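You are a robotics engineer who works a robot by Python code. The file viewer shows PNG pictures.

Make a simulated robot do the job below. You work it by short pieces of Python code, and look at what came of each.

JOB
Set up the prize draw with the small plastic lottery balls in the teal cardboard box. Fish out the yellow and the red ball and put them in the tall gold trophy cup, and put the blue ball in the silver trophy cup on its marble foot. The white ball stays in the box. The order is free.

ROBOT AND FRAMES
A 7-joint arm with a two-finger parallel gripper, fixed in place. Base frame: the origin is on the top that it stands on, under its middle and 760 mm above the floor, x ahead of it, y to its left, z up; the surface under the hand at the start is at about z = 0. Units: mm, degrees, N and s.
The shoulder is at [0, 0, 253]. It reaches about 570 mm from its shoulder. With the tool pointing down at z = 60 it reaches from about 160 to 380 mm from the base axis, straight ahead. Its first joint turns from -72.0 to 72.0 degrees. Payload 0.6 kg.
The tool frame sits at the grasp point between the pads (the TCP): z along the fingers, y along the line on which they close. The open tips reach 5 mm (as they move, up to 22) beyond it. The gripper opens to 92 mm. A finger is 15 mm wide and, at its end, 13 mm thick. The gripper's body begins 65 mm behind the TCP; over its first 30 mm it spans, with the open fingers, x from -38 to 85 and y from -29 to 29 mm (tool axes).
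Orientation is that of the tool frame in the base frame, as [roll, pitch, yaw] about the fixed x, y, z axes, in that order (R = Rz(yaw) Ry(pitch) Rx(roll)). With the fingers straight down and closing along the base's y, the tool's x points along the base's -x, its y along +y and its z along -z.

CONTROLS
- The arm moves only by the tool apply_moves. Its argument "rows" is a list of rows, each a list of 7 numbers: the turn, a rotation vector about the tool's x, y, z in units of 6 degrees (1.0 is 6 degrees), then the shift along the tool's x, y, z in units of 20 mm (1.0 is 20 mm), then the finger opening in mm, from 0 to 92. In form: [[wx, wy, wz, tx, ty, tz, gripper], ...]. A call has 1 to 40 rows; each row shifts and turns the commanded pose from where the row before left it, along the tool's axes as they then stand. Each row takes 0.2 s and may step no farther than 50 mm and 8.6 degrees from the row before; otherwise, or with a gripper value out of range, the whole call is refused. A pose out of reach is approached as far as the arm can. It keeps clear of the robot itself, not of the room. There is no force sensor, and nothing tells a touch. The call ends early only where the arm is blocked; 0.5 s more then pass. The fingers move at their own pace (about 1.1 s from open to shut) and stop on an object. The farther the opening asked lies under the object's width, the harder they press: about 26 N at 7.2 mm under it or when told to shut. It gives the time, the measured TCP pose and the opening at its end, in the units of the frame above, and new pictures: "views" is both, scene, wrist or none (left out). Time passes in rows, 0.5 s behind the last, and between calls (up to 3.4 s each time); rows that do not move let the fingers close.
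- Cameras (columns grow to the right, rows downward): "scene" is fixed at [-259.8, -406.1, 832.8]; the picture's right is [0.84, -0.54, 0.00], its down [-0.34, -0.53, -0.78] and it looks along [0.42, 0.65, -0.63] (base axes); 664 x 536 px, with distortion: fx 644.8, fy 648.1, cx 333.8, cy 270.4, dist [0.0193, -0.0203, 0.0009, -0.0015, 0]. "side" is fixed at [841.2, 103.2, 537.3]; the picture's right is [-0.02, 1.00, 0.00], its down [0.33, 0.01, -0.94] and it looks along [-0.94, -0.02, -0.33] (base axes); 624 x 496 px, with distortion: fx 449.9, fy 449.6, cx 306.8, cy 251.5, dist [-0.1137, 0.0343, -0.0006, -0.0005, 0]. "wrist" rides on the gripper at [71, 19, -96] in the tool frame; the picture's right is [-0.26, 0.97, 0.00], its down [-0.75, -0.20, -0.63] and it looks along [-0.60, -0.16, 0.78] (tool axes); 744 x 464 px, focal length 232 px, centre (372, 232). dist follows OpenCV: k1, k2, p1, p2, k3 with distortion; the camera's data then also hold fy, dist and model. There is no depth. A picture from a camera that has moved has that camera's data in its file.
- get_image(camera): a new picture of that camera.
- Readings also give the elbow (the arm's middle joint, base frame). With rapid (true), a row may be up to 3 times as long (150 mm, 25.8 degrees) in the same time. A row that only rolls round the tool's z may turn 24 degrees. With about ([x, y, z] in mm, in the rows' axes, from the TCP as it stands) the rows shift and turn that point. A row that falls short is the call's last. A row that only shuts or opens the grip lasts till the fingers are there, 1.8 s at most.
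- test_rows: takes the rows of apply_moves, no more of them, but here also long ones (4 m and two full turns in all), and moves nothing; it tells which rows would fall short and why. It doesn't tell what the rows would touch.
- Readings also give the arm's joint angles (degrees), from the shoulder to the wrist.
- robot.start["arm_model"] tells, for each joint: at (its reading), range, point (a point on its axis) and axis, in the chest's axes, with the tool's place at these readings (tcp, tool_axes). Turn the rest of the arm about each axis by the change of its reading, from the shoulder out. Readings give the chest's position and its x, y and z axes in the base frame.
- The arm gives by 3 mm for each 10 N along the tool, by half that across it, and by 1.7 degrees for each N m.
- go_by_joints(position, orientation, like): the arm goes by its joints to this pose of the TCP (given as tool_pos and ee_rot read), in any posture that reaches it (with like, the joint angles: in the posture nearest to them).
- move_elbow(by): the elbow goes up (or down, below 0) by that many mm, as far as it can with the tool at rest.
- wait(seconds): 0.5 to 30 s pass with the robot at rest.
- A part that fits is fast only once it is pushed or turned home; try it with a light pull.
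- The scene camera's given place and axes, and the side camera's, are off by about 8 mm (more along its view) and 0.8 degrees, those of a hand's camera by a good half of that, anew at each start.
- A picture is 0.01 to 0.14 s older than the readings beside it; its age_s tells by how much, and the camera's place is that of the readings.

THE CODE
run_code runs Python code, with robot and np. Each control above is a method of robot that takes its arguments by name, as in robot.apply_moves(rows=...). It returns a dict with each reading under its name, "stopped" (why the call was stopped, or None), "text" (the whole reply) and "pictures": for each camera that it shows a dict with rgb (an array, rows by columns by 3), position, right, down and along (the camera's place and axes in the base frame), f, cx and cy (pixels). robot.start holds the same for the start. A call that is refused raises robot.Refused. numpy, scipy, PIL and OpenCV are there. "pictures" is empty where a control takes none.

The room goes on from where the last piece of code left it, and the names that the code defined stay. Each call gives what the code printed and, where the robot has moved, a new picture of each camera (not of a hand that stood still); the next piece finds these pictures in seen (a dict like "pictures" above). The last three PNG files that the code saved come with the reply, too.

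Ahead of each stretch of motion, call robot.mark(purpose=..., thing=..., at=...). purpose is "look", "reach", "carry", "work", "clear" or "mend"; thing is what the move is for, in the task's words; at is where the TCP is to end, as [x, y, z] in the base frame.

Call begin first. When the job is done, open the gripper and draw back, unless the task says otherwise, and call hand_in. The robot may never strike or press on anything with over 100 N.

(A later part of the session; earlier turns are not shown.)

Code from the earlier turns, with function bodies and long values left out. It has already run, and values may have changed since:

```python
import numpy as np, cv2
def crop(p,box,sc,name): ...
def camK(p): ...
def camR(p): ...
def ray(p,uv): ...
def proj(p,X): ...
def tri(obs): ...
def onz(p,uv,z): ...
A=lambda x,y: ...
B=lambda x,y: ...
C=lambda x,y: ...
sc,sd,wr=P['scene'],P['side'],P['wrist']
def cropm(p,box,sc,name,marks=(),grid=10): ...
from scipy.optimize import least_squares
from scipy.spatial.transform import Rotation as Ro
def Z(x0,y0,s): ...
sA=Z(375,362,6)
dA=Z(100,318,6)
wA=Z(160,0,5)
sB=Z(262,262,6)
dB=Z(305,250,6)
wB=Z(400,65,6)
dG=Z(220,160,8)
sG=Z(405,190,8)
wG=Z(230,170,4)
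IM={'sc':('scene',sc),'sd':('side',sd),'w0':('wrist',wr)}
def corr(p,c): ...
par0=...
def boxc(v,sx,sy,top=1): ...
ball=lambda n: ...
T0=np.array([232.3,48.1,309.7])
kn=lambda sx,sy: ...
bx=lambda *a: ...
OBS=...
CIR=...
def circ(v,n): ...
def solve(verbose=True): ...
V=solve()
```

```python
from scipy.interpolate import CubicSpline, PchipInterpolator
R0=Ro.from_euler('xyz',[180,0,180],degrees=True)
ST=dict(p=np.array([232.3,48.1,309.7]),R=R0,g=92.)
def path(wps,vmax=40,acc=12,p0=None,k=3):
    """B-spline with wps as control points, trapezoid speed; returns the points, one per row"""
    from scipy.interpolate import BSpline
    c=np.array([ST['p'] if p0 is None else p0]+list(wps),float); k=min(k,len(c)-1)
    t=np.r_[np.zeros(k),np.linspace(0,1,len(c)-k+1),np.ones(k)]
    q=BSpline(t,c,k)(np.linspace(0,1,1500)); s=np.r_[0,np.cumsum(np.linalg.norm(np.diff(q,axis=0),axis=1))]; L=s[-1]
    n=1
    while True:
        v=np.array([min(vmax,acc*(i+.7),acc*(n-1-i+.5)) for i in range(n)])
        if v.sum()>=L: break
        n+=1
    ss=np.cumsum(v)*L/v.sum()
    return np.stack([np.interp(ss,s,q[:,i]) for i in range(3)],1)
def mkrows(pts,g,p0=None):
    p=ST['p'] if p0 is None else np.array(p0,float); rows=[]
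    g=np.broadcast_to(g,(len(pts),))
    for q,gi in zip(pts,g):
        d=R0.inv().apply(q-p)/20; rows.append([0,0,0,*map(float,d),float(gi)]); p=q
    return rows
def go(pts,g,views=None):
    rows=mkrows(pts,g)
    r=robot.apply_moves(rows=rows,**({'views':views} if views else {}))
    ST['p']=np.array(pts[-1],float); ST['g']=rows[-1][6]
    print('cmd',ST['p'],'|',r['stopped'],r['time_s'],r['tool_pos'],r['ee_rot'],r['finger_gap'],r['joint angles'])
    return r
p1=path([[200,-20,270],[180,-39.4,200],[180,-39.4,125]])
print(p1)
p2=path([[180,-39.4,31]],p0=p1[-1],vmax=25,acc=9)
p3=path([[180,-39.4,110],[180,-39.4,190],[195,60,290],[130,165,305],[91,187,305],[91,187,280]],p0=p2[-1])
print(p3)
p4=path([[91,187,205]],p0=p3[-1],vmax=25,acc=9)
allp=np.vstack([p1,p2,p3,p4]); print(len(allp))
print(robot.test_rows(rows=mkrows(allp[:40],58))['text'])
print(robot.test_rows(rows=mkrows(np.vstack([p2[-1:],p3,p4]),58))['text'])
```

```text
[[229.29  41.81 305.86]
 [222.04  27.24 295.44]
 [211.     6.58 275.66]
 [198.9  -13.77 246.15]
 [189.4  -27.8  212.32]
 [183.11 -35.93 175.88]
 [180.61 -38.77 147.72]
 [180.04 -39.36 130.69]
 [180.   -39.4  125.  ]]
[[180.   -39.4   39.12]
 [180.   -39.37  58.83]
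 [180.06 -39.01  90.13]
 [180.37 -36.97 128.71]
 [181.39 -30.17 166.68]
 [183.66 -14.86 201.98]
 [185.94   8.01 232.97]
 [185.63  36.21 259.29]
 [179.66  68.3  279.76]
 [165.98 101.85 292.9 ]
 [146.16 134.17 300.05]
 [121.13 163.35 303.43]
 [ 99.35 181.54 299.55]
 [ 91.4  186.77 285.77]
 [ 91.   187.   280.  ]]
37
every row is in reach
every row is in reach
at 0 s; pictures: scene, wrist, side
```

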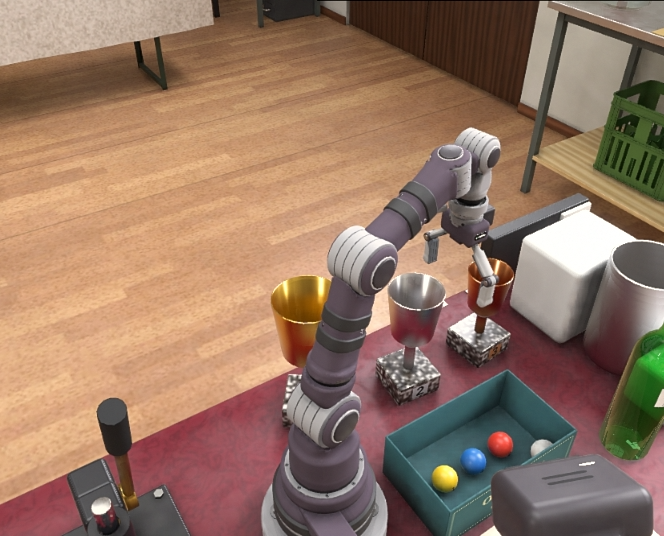

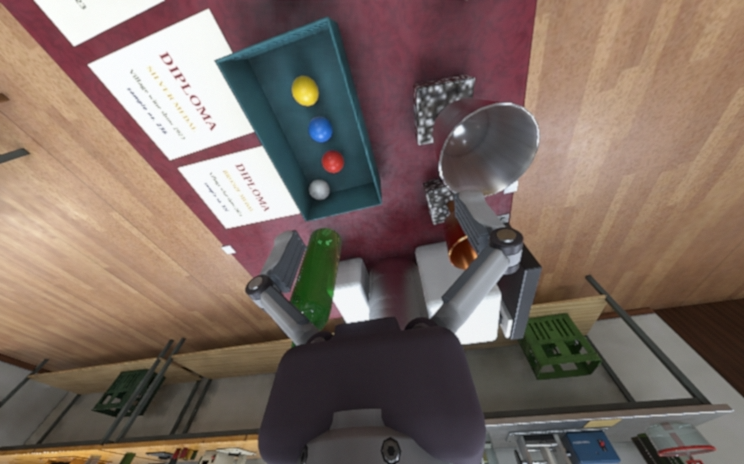

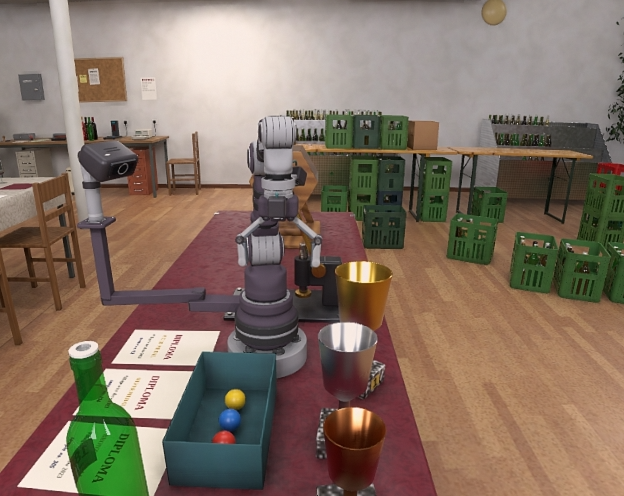

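```python
robot.mark(purpose='reach',thing='yellow ball',at=[180,-39.4,31])
r=go(p1,np.r_[np.linspace(85,58,6),[58]*(len(p1)-6)])
```

```text
cmd [180.  -39.4 125. ] | None 2.3 [182.2, -39.3, 123.5] [179.9, -0.2, -179.9] 57.7 [5.4, 7.1, -7.6, 132.7, -1.1, 40.4, -12.2]
at 2 s; pictures: scene, wrist, side
```

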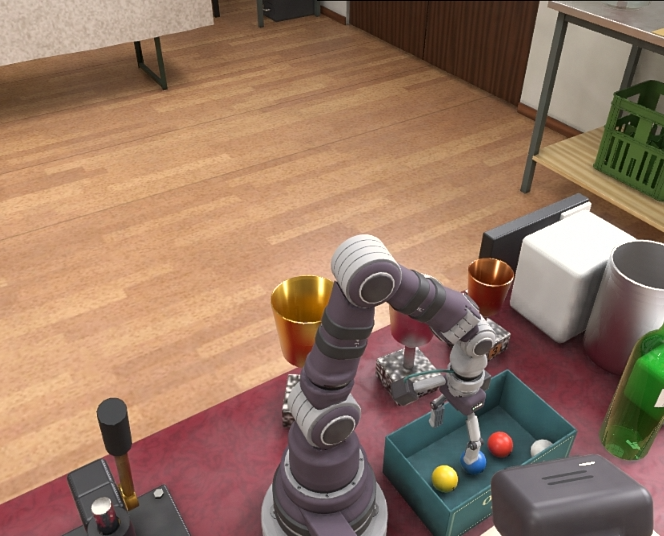

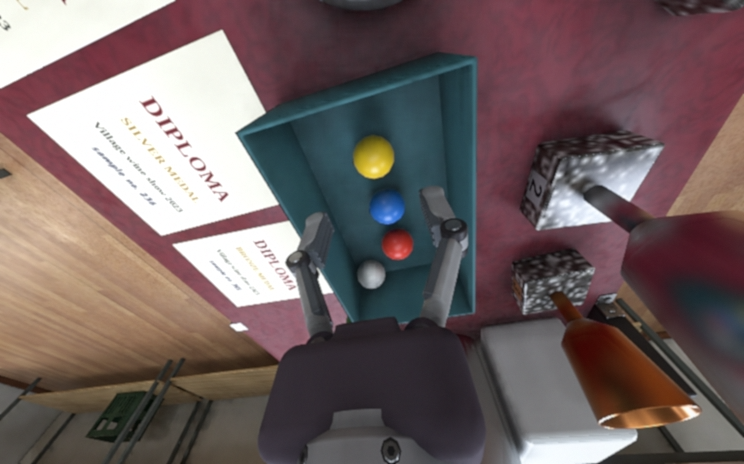

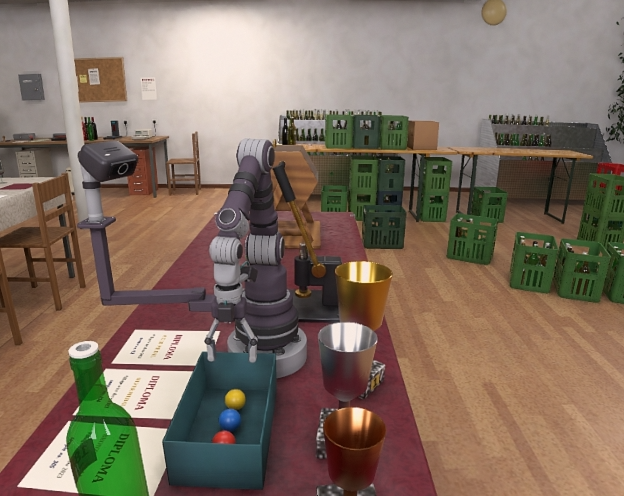

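```python
S1=dict(seen)
w1=S1['wrist']; print({k:v for k,v in w1.items() if k!='rgb'})
cw=corr(w1,V['wrist'])
mk=[ball(n)(V) for n in('yellow','blue','red','white')]+[boxc(V['box'],a,b) for a in(-1,1) for b in(-1,1)]
print(proj(cw,mk))
cropm(w1,(225,40,495,330),4,'a.png',proj(cw,mk)-.5)
T1=np.array([182.2,-39.3,123.5])
mk=[T1+[0,y,z] for y in(-29,0,29) for z in (-17,0,65)]
cropm(S1['side'],(185,260,295,380),8,'b.png',proj(corr(S1['side'],V['side']),mk)-.5)
cropm(S1['scene'],(380,350,520,490),7,'c.png',proj(corr(S1['scene'],V['scene']),mk)-.5)
```

```text
{'position': array([109.7, -20.7, 220.2]), 'right': array([ 0.26,  0.96, -0.  ]), 'down': array([ 0.75, -0.2 ,  0.62]), 'along': array([ 0.6 , -0.17, -0.78]), 'f': 232.2, 'cx': 372.0, 'cy': 232.0, 'age_s': 0.132}
[[374.4  157.76]
 [387.95 207.17]
 [398.33 244.74]
 [372.34 275.08]
 [236.69 133.21]
 [480.04  55.86]
 [357.52 330.67]
 [476.36 314.29]]
at 2 s; pictures: a.png, b.png, c.png
```

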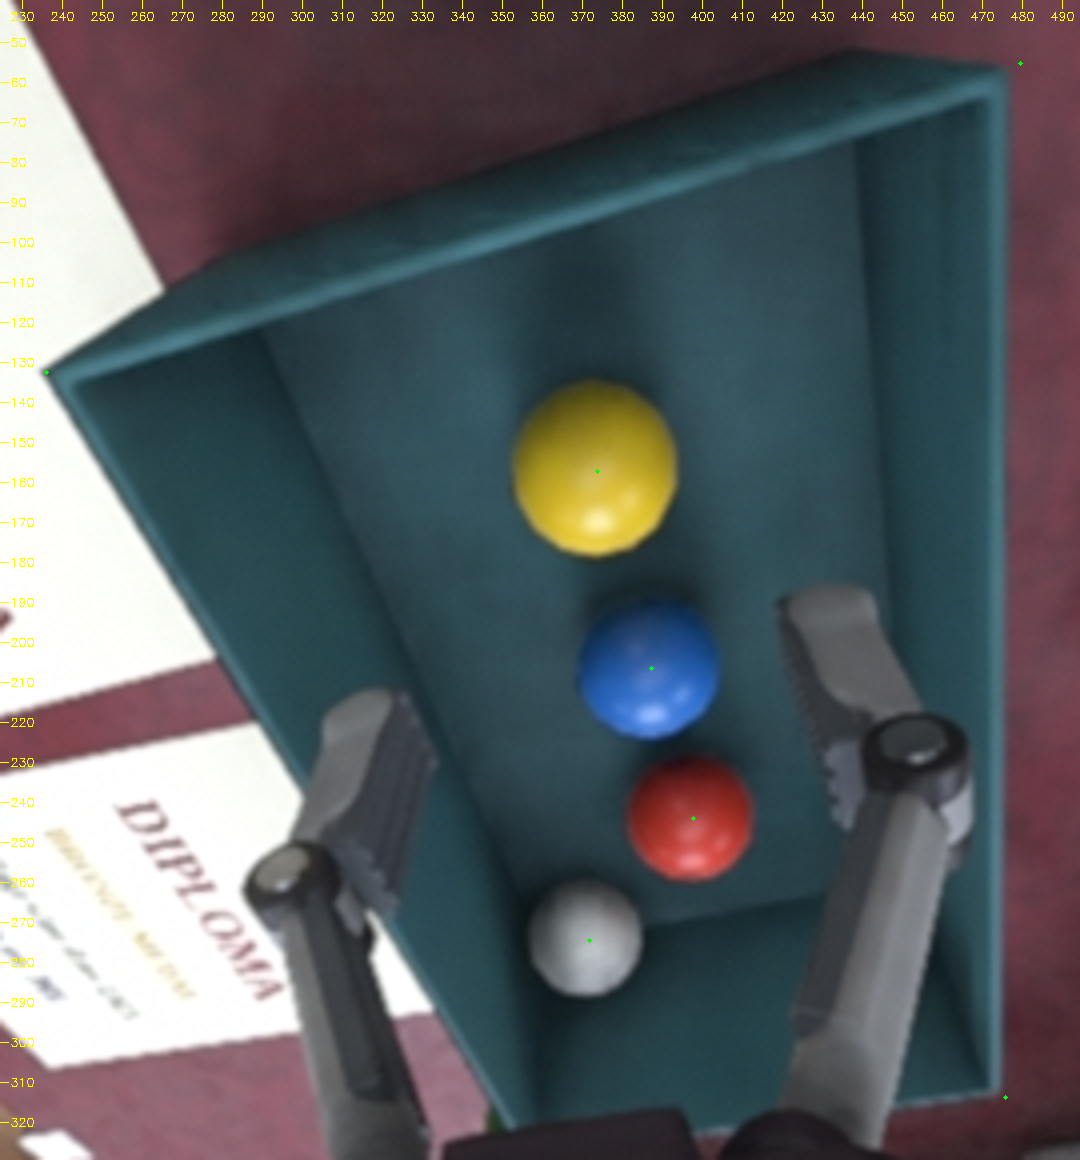

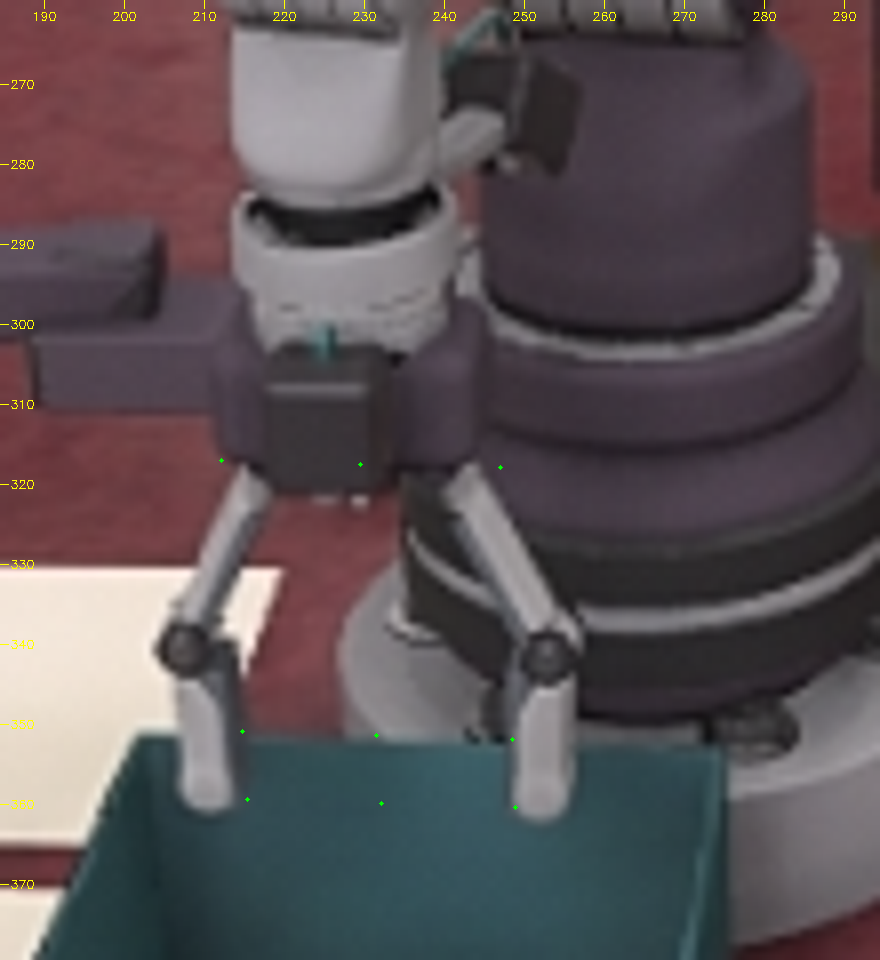

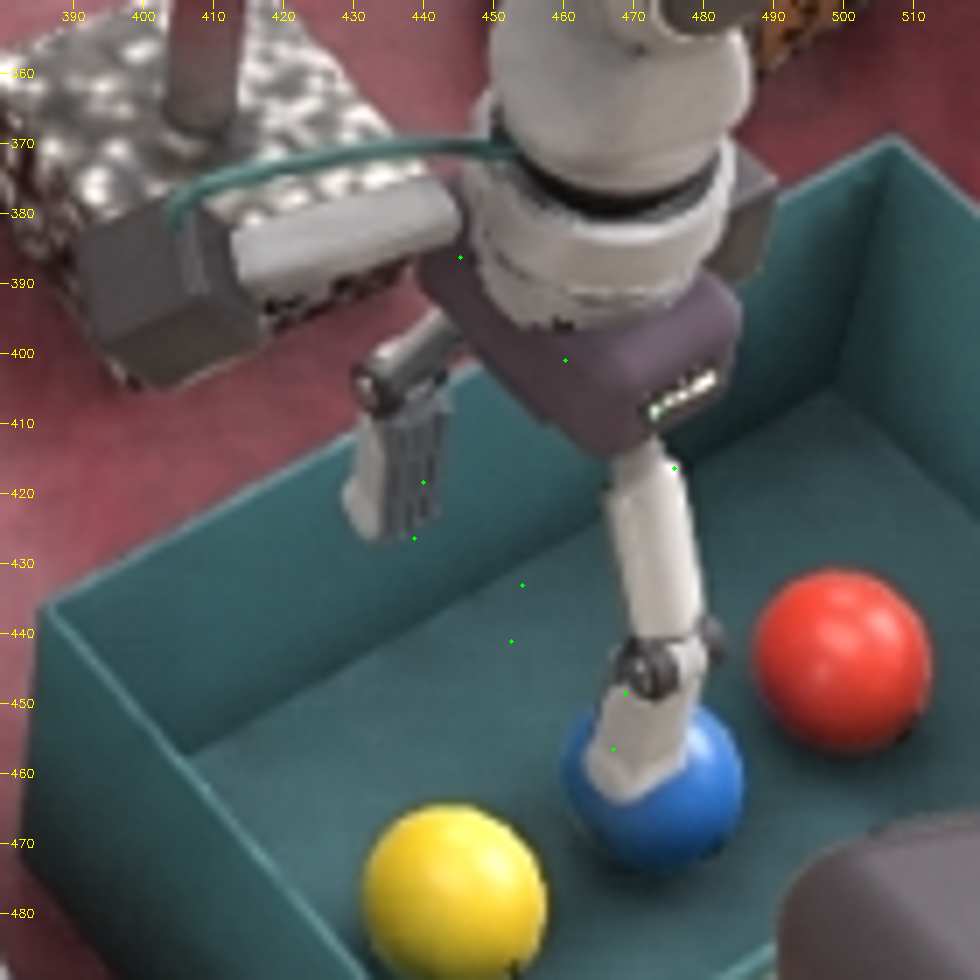

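```python
rr=robot.get_image(camera='wrist'); print(rr['text']); 
w=Z(225,40,4); d=Z(185,260,8); s_=Z(380,350,7)
IM['w1']=('wrist',w1)
def tcp_from(wp):
    Rc=camR(wp); Rt=np.array([[-0.26,0.97,0],[-0.75,-0.20,-0.63],[-0.60,-0.16,0.78]])
    return np.array(wp['position'])-R0.apply([71,19,-96])
print(tcp_from(w1),tcp_from(wr))
T1=np.array([181.,-39.5,124.])
par0['kn1']=[38.5,22.]
k1=lambda sx,sy:(lambda v:T1+[sx*v['kn'][2],sy*v['kn1'][0],v['kn1'][1]])
OBS+=[('w1',ball('yellow'),w(595,469),.5),('w1',ball('blue'),w(649,668),.5),('w1',ball('red'),w(690,818),.5),('w1',ball('white'),w(585,938),.5),
('w1',bx(-1,-1),w(42,372),.8),('w1',bx(-1,1),w(1006,70),.8),('w1',bx(1,1),w(1002,1091),.8),('w1',bx(-1,1,0),w(850,46),1.),
('w1',k1(-1,-1),w(283,868),.7),('w1',k1(-1,1),w(912,741),.7),('sd',k1(1,-1),d(183,651),.5),('sd',k1(1,1),d(548,658),.5),('sc',k1(-1,1),s_(367,385),.5),('sc',k1(-1,-1),s_(643,673),.5),
('w1',lambda v:np.r_[v['pc'],0.3],(27,115.5),1.5)]
V=solve()
```

```text
taken
[180.7 -39.7 124.2] [231.6  48.4 309.6]
scene [ 5.05 -0.34  1.23 -0.44 -0.19  0.32] +- [2.85 2.11 1.77 0.13 0.18 0.09]
side [-1.94  1.34 -2.   -0.39  0.21  0.57] +- [1.33 1.52 1.52 0.12 0.11 0.11]
wrist [ -0.44  -0.46 -10.96   0.39   0.17   0.1 ] +- [0.39 0.42 0.63 0.1  0.13 0.1 ]
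yellow [180.01 -39.91] +- [0.53 0.4 ]
blue [235.04 -39.86] +- [0.59 0.46]
red [289.95 -39.75] +- [0.71 0.55]
white [334.58 -84.29] +- [0.9  0.74]
bz [22.06] +- [0.61]
box [239.99 -39.97   0.14 119.05  69.31  83.54] +- [0.51 0.36 0.15 0.36 0.26 0.58]
kn [55.94 34.13  8.29] +- [0.31 0.6  0.6 ]
silver [260.06 150.01 202.86  43.44] +- [0.52 0.4  0.52 0.16]
gold [ 90.42 187.49 238.64  51.07] +- [0.69 0.52 0.6  0.26]
base [84.54 43.98] +- [0.5  1.01]
f1 [216.47 115.07] +- [1.53 1.55]
f2 [224.92 194.24] +- [1.34 1.64]
f3 [296.15 106.8 ] +- [1.66 1.37]
fz [36.05] +- [2.52]
pc [  68.8  -335.83] +- [1.12 1.17]
kn1 [38.6  22.38] +- [0.33 0.68]
[(-1, np.float64(2.7)), (55, np.float64(2.1))] 40.53780413652915
at 2 s; pictures: none, as the robot has not moved
```

```python
p=path([[179.5,-39.8,32]],vmax=25,acc=9)
pts=np.vstack([p,p[-1:]]); r=go(pts,[58]*len(p)+[32])
```

```text
cmd [179.5 -39.8  32. ] | None 5.3 [179.2, -38.7, 31.1] [179.9, -0.2, -179.9] 37.6 [6.9, 34.2, -6.8, 134.8, -3.9, 11.3, -11.9]
at 5 s; pictures: scene, wrist, side
```

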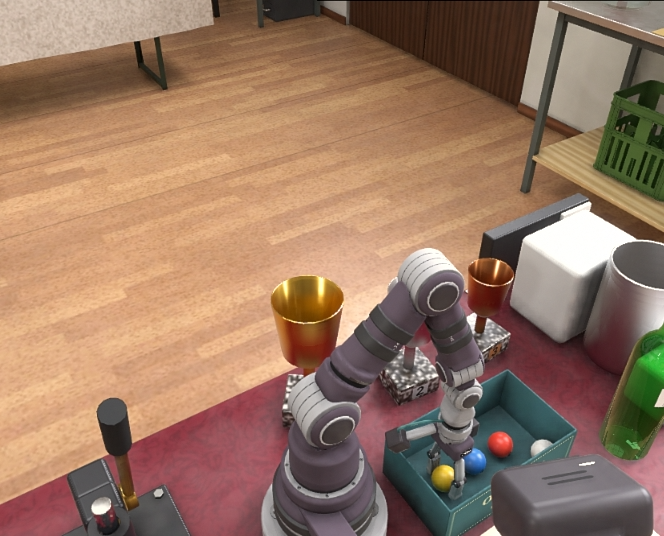

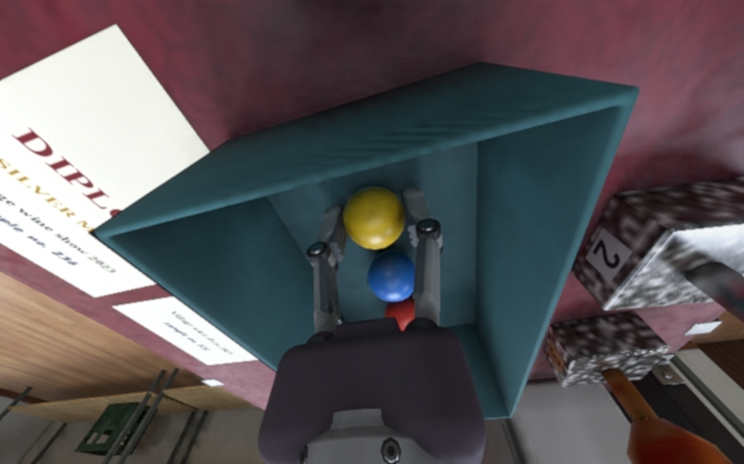

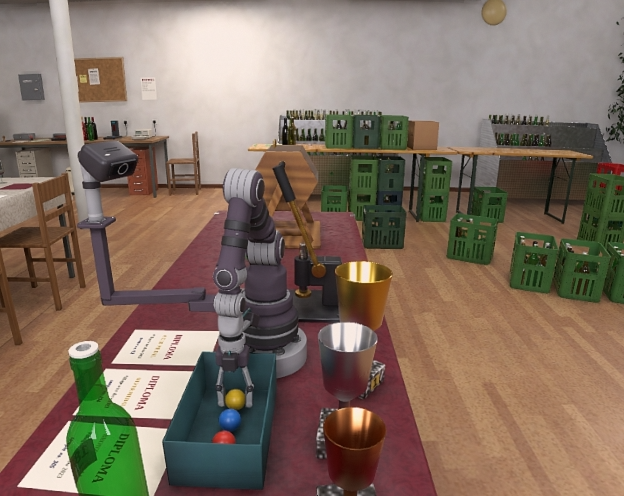

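```python
S2=dict(seen)
cropm(S2['wrist'],(290,160,460,330),6,'a.png')
def rimpts(v,n=24): return [[v[0]+v[3]*np.cos(a),v[1]+v[3]*np.sin(a),v[2]] for a in np.linspace(0,2*np.pi,n,endpoint=False)]
cropm(S2['scene'],(255,262,365,432),6,'b.png',proj(corr(S2['scene'],V['scene']),rimpts(V['gold']))-.5)
cropm(S2['side'],(195,335,275,435),10,'c.png')
```

```text
at 5 s; pictures: a.png, b.png, c.png
```

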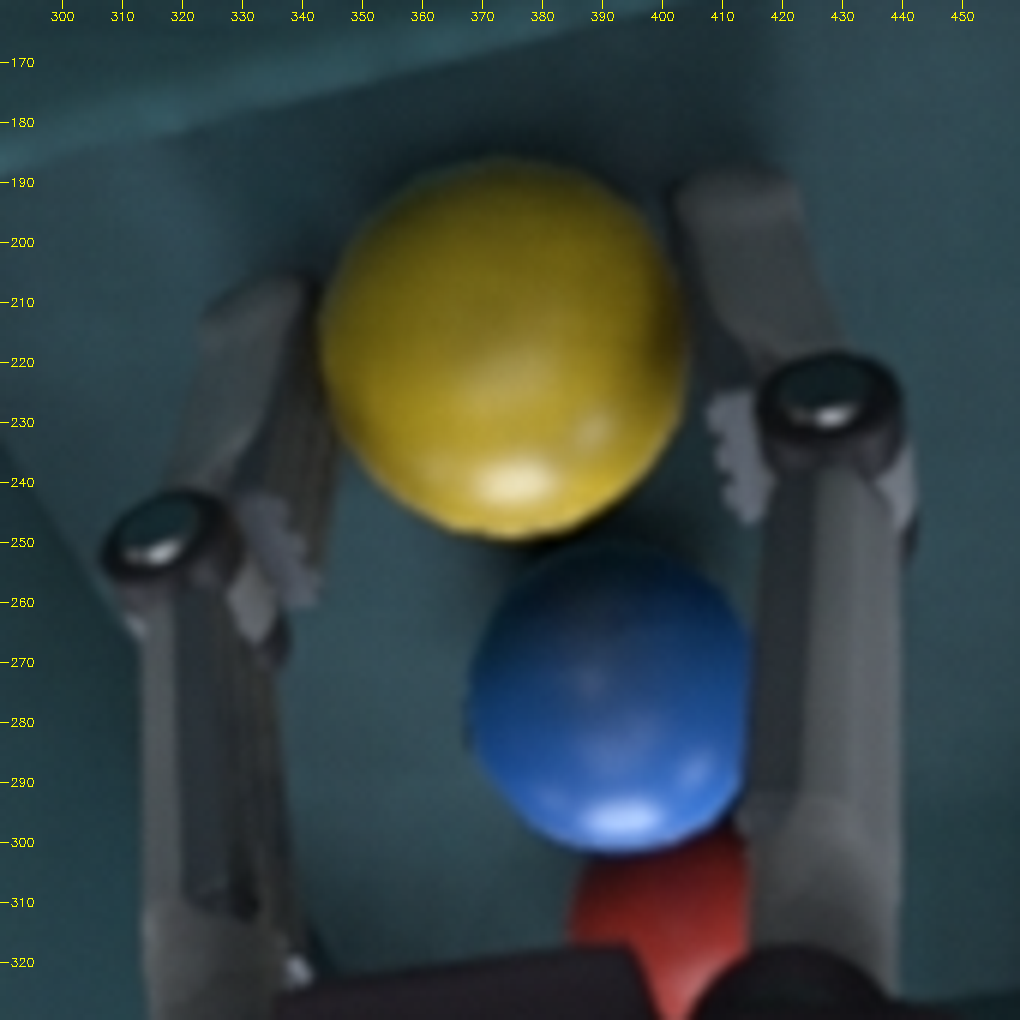

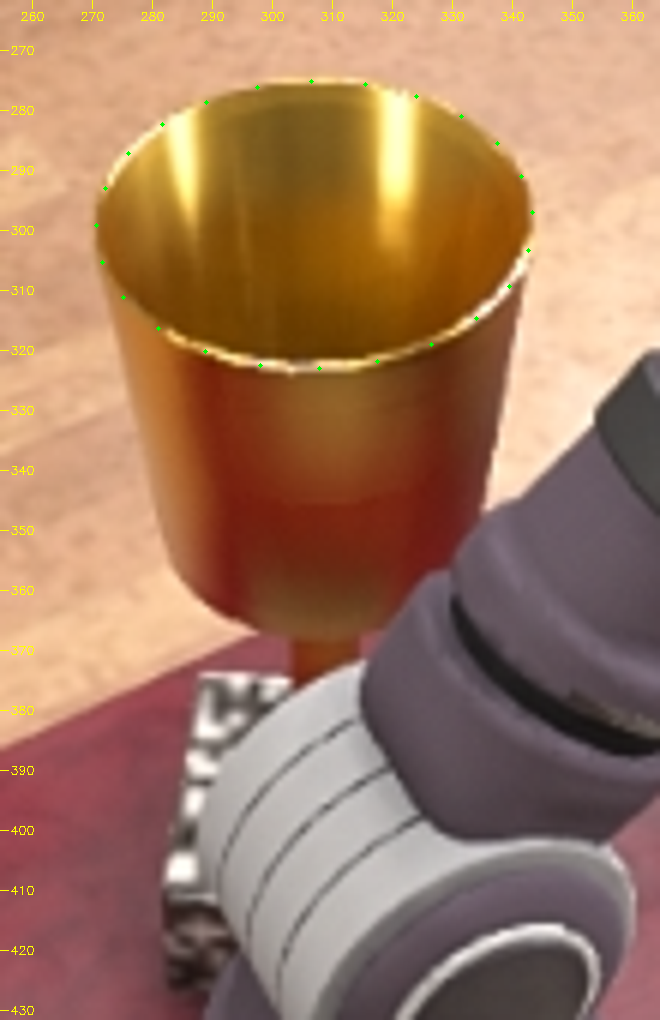

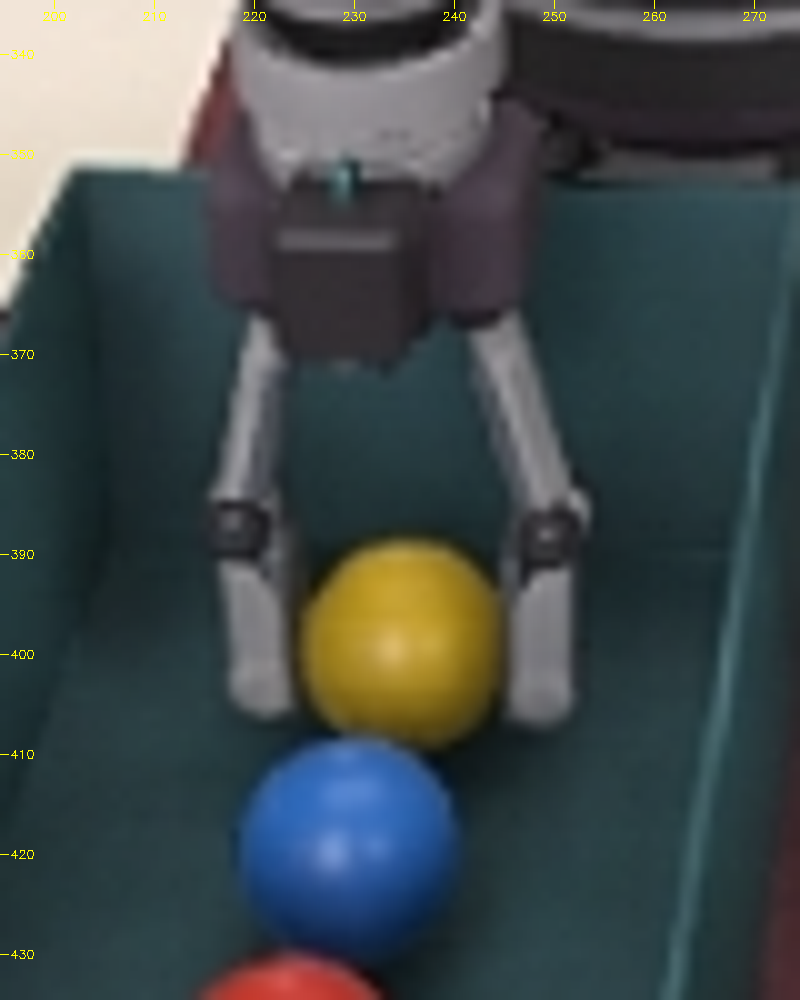

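```python
G=np.array([90.4,187.4])
robot.mark(purpose='carry',thing='yellow ball to the gold trophy cup',at=[*G,195])
p=path([[180,-39.8,110],[181,-39.8,190],[195,60,290],[135,160,305],[*G,305],[*G,270]])
print(p)
r=go(p,32)
```

```text
[[179.55 -39.8   40.25]
 [179.7  -39.76  60.29]
 [180.   -39.37  92.11]
 [180.66 -37.1  131.33]
 [182.05 -29.59 169.8 ]
 [184.53 -13.16 205.29]
 [186.66  10.76 236.31]
 [185.93  39.93 262.52]
 [179.12  72.88 282.56]
 [164.31 106.97 294.95]
 [143.   139.3  301.21]
 [116.1  167.74 303.28]
 [ 95.42 184.06 292.36]
 [ 90.63 187.26 275.89]
 [ 90.4  187.4  270.  ]]
cmd [ 90.4 187.4 270. ] | None 9.3 [90.1, 187.8, 269.9] [-180.0, -0.2, -179.9] 37.6 [-39.1, 6.8, 42.0, 86.8, 68.4, 85.3, 12.3]
at 9 s; pictures: scene, wrist, side
```

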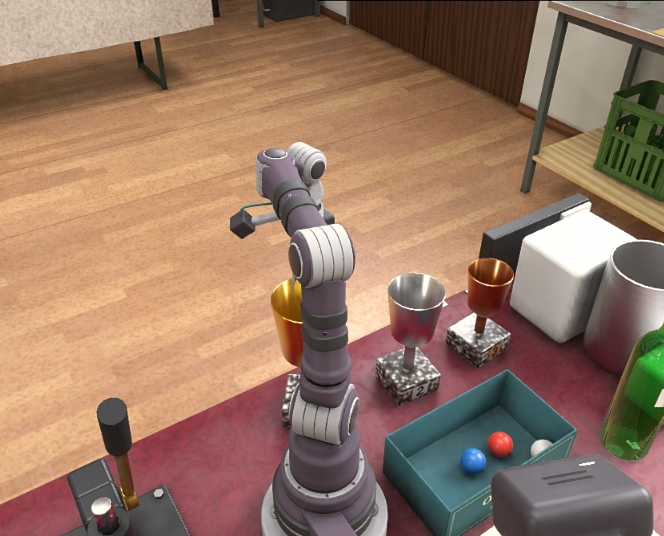

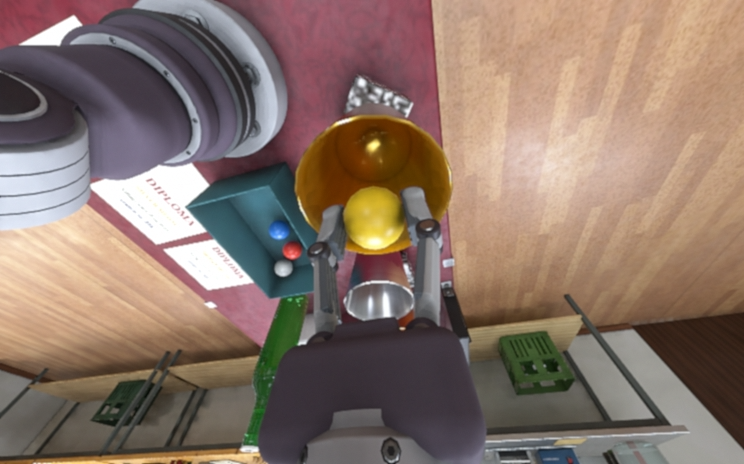

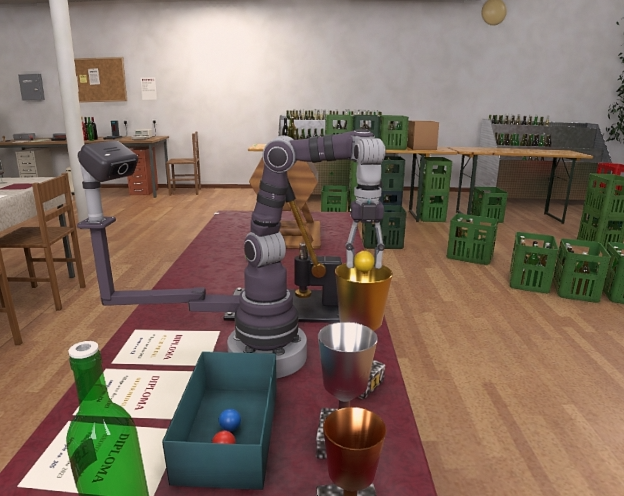

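```python
S3=dict(seen)
w3=S3['wrist']; print(tcp_from(w3))
cw=corr(w3,V['wrist'])
cropm(w3,(280,60,470,270),5,'a.png',proj(cw,rimpts(V['gold']))-.5)
cs=corr(sd,V['side'])
mk=[]
for z,rr in[(238.6,51),(200,47.5),(160,44),(130,41),(110,25)]:
    mk+=[[90.4,187.4+rr,z],[90.4,187.4-rr,z]]
for z,rr in[(203,43.4),(170,40.5),(140,37.5),(115,35),(95,20)]:
    mk+=[[260,150+rr,z],[260,150-rr,z]]
cropm(S3['side'],(305,200,405,420),5,'b.png',proj(cs,mk)-.5)
```

```text
[ 90.5 188.5 269.9]
at 9 s; pictures: a.png, b.png
```

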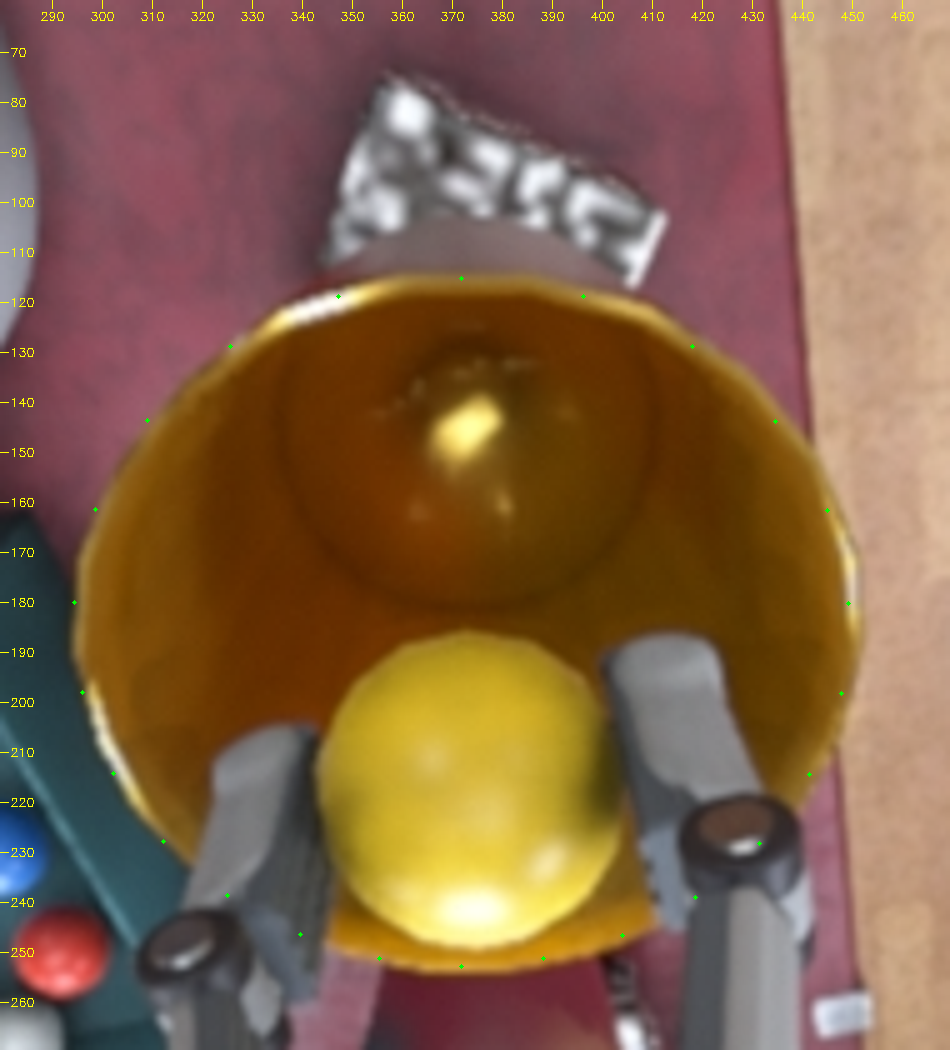

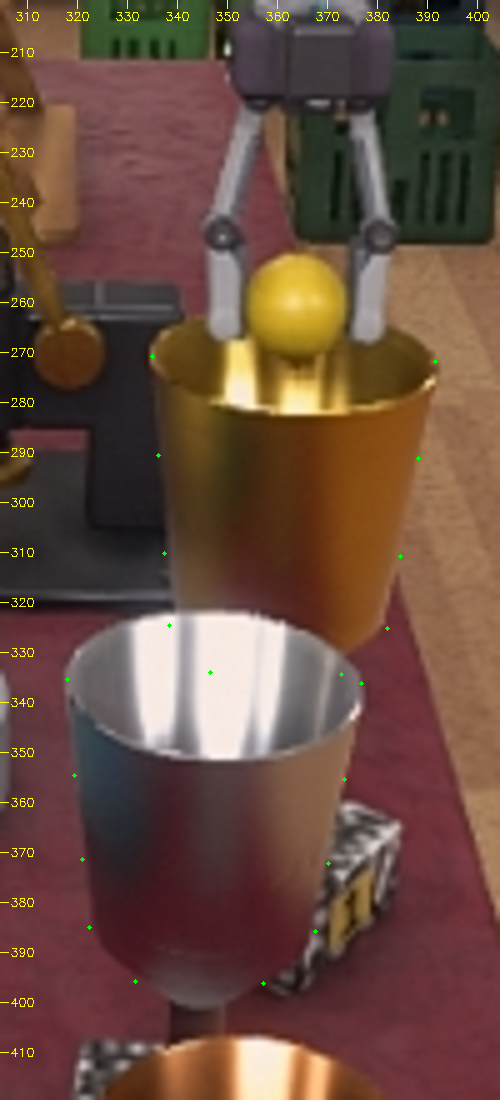

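```python
G=np.array([90.4,187.4])
p=path([[*G,190]],vmax=25,acc=9)
r=go(p,32)
robot.mark(purpose='clear',thing='yellow ball',at=[*G,270])
r=go(p[-1:],44)
```

```text
cmd [ 90.4 187.4 190. ] | None 10.9 [90.1, 188.0, 189.5] [-179.7, -0.1, -179.8] 37.6 [-2.0, 33.6, 99.4, 110.7, 69.1, 54.5, 38.5]
cmd [ 90.4 187.4 190. ] | None 11.7 [90.0, 188.1, 189.4] [179.8, 0.2, -179.9] 43.9 [-1.3, 33.8, 100.4, 111.4, 68.9, 53.9, 39.1]
at 12 s; pictures: scene, wrist, side
```

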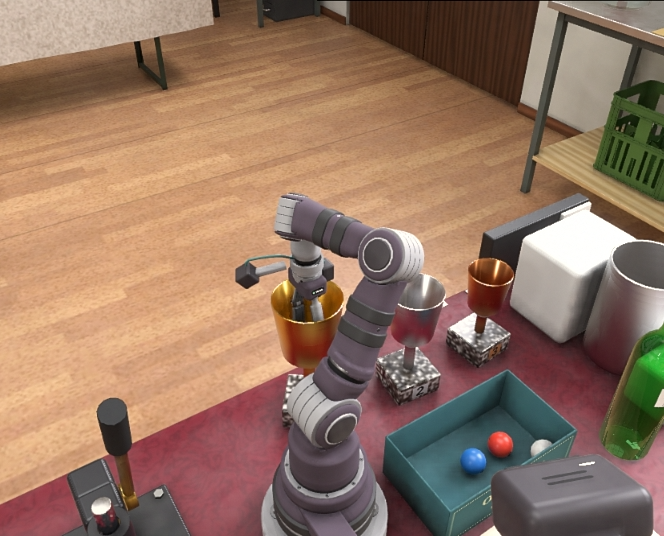

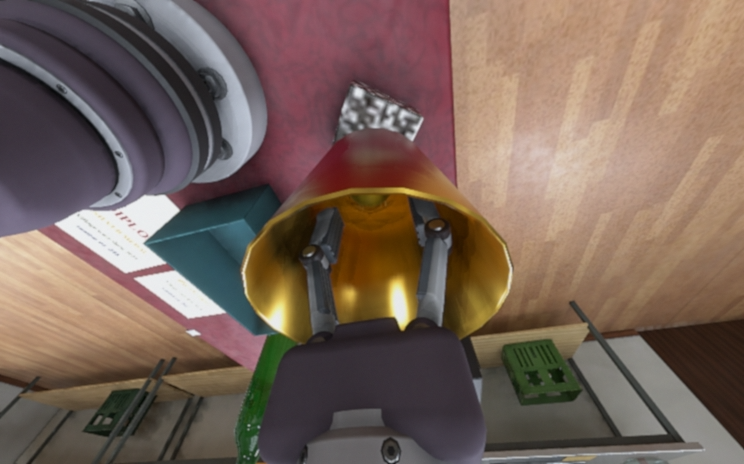

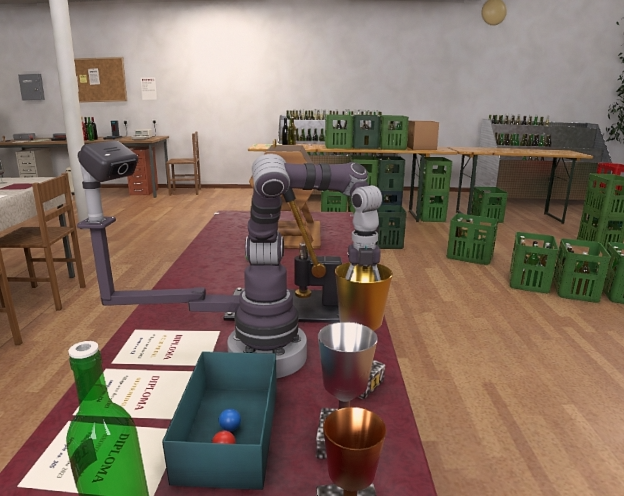

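```python
p=path([[*G,275]],vmax=30,acc=12)
r=go(p,44,views='wrist'); w4=r['pictures']['wrist']
cropm(w4,(280,60,470,270),5,'a.png')
p=path([[105,180,295],[200,110,300],[280,-10,265],[290,-39.8,190],[290,-39.8,120],[290,-39.8,32]])
print(p); print(robot.test_rows(rows=mkrows(p,58))['text'])
print(onz(corr(sc,V['scene']),(627,437),0), tri([(corr(sd,V['side']),(85,350)),(corr(wr,V['wrist']),(303,335))]))
```

```text
cmd [ 90.4 187.4 275. ] | None 13.5 [91.1, 188.4, 273.8] [179.9, 0.0, 180.0] 43.9 [-20.2, 2.3, 54.8, 90.6, 43.1, 87.2, 31.9]
[[ 95.76 184.35 280.52]
 [111.07 174.1  288.49]
 [136.22 155.05 293.75]
 [166.39 129.54 294.73]
 [194.78 102.16 292.22]
 [220.7   72.83 286.72]
 [243.99  42.25 277.54]
 [264.26  11.71 262.86]
 [279.61 -14.9  238.39]
 [286.96 -30.93 203.31]
 [289.2  -37.4  164.42]
 [289.83 -39.31 124.93]
 [289.98 -39.74  85.39]
 [290.   -39.8   55.73]
 [290.   -39.8   37.93]
 [290.   -39.8   32.  ]]
every row is in reach
[ 482.96 -126.75    0.  ] (array([ 441.87, -129.31,  264.21]), [23.2, 23.2])
at 13 s; pictures: scene, wrist, side, a.png
```

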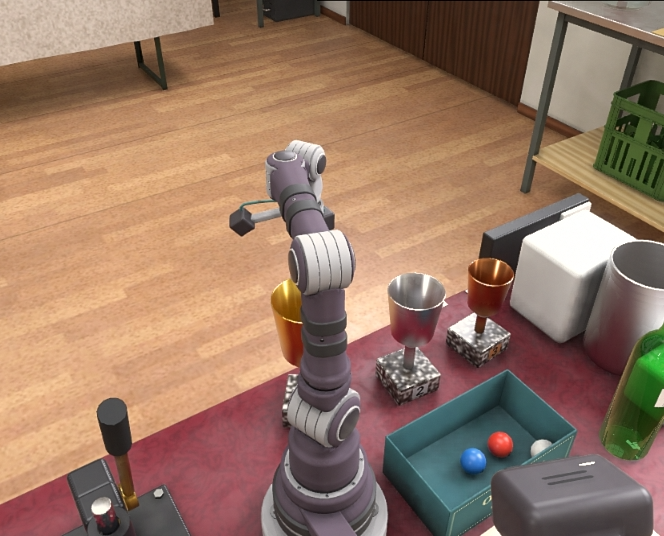

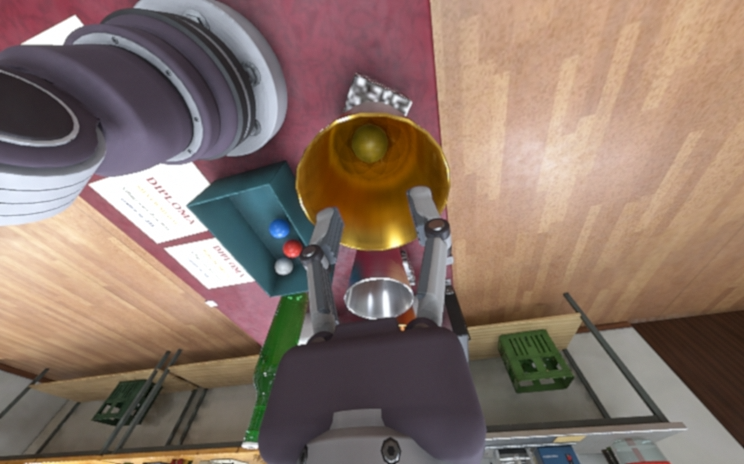

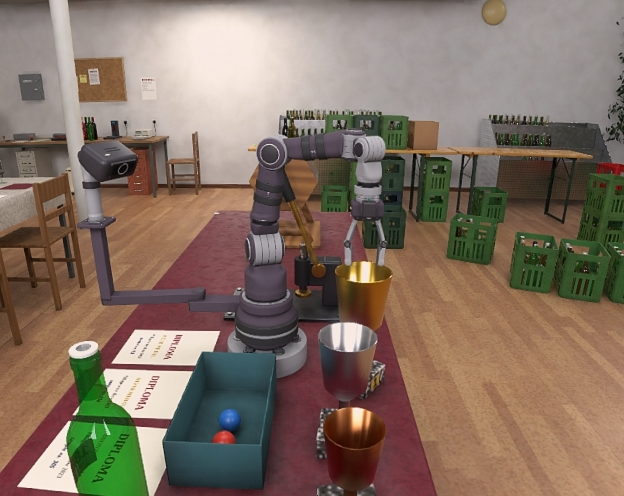

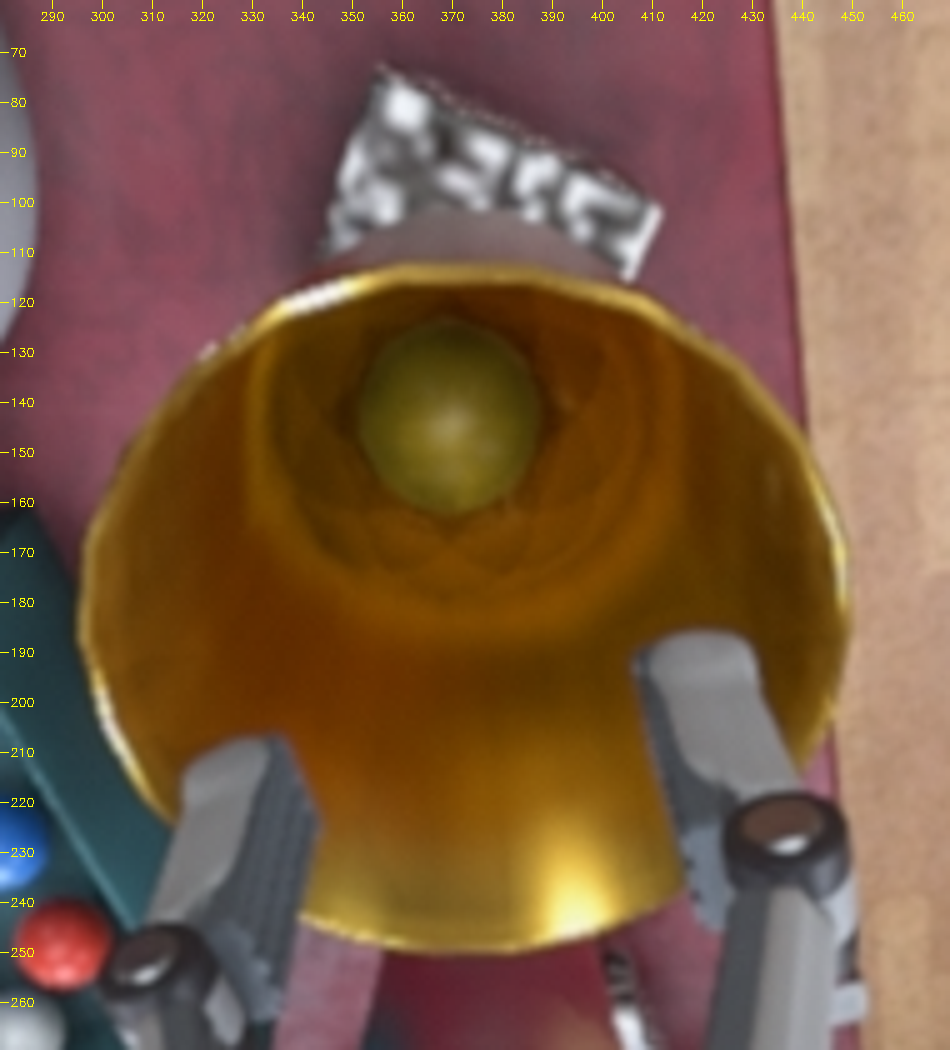

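```python
cw=corr(w4,V['wrist']); o,v=ray(cw,(370,143.3)); _,v2=ray(cw,(388.3,143.3))
print('yellow in cup',o+v*19/np.sin(np.arccos(v@v2)))
robot.mark(purpose='reach',thing='red ball',at=[290,-39.8,32])
p=path([[105,180,295],[200,110,300],[280,-10,265],[290,-39.8,190],[290,-39.8,120],[290,-39.8,32]],acc=9)
g=np.r_[44,44,np.linspace(47,58,4),[58]*(len(p)-6),32]
r=go(np.vstack([p,p[-1:]]),g)
```

```text
yellow in cup [ 90.69 186.37 132.75]
cmd [290.  -39.8  32. ] | None 18.3 [290.1, -39.0, 32.2] [-179.9, 0.0, 180.0] 37.6 [-11.0, 56.3, -34.1, 90.6, -33.8, 33.2, 10.5]
at 18 s; pictures: scene, wrist, side
```

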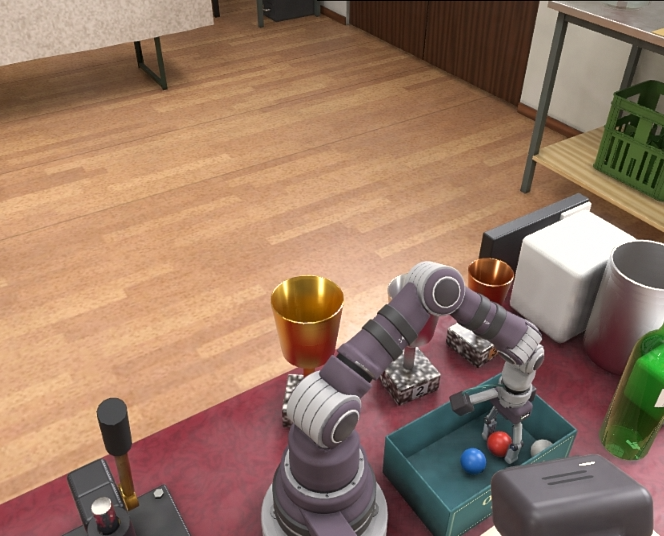

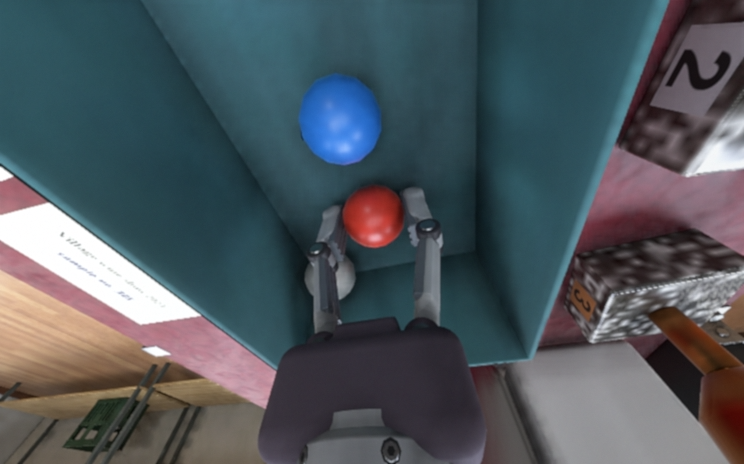

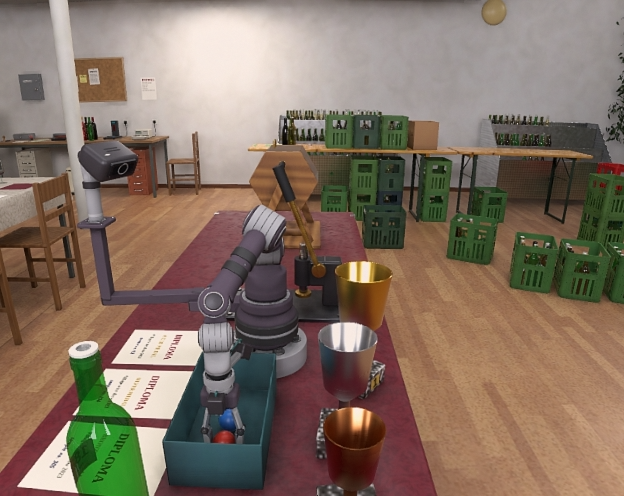

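```python
G2=np.array([94.,187.4])
robot.mark(purpose='carry',thing='red ball to the gold trophy cup',at=[*G2,192])
pa=path([[290,-39.8,120],[288,-39.8,200],[250,40,290],[160,150,305],[*G2,305],[*G2,268]])
pb=path([[*G2,192]],p0=pa[-1],vmax=22,acc=9)
p=np.vstack([pa,pb]); print(p)
t=robot.test_rows(rows=mkrows(p,32))['text']; print(t)
if 'every row is in reach' in t: r=go(p,32)
```

```text
[[290.   -39.8   40.38]
 [289.95 -39.78  60.72]
 [289.69 -39.55  93.02]
 [288.67 -38.17 132.86]
 [285.7  -33.16 172.28]
 [278.98 -20.22 209.26]
 [267.98   0.93 241.11]
 [252.55  27.64 266.25]
 [232.71  57.43 283.64]
 [209.26  87.91 294.04]
 [183.07 117.4  299.8 ]
 [154.2  144.73 302.82]
 [122.64 168.98 302.17]
 [100.28 183.66 290.22]
 [ 94.31 187.22 273.97]
 [ 94.   187.4  268.  ]
 [ 94.   187.4  262.27]
 [ 94.   187.4  248.36]
 [ 94.   187.4  228.36]
 [ 94.   187.4  208.36]
 [ 94.   187.4  196.09]
 [ 94.   187.4  192.  ]]
every row is in reach
cmd [ 94.  187.4 192. ] | None 23.2 [94.4, 187.1, 190.7] [-179.9, 0.1, 180.0] 31.5 [0.2, 30.1, 96.8, 110.8, 63.4, 56.0, 38.9]
at 23 s; pictures: scene, wrist, side
```

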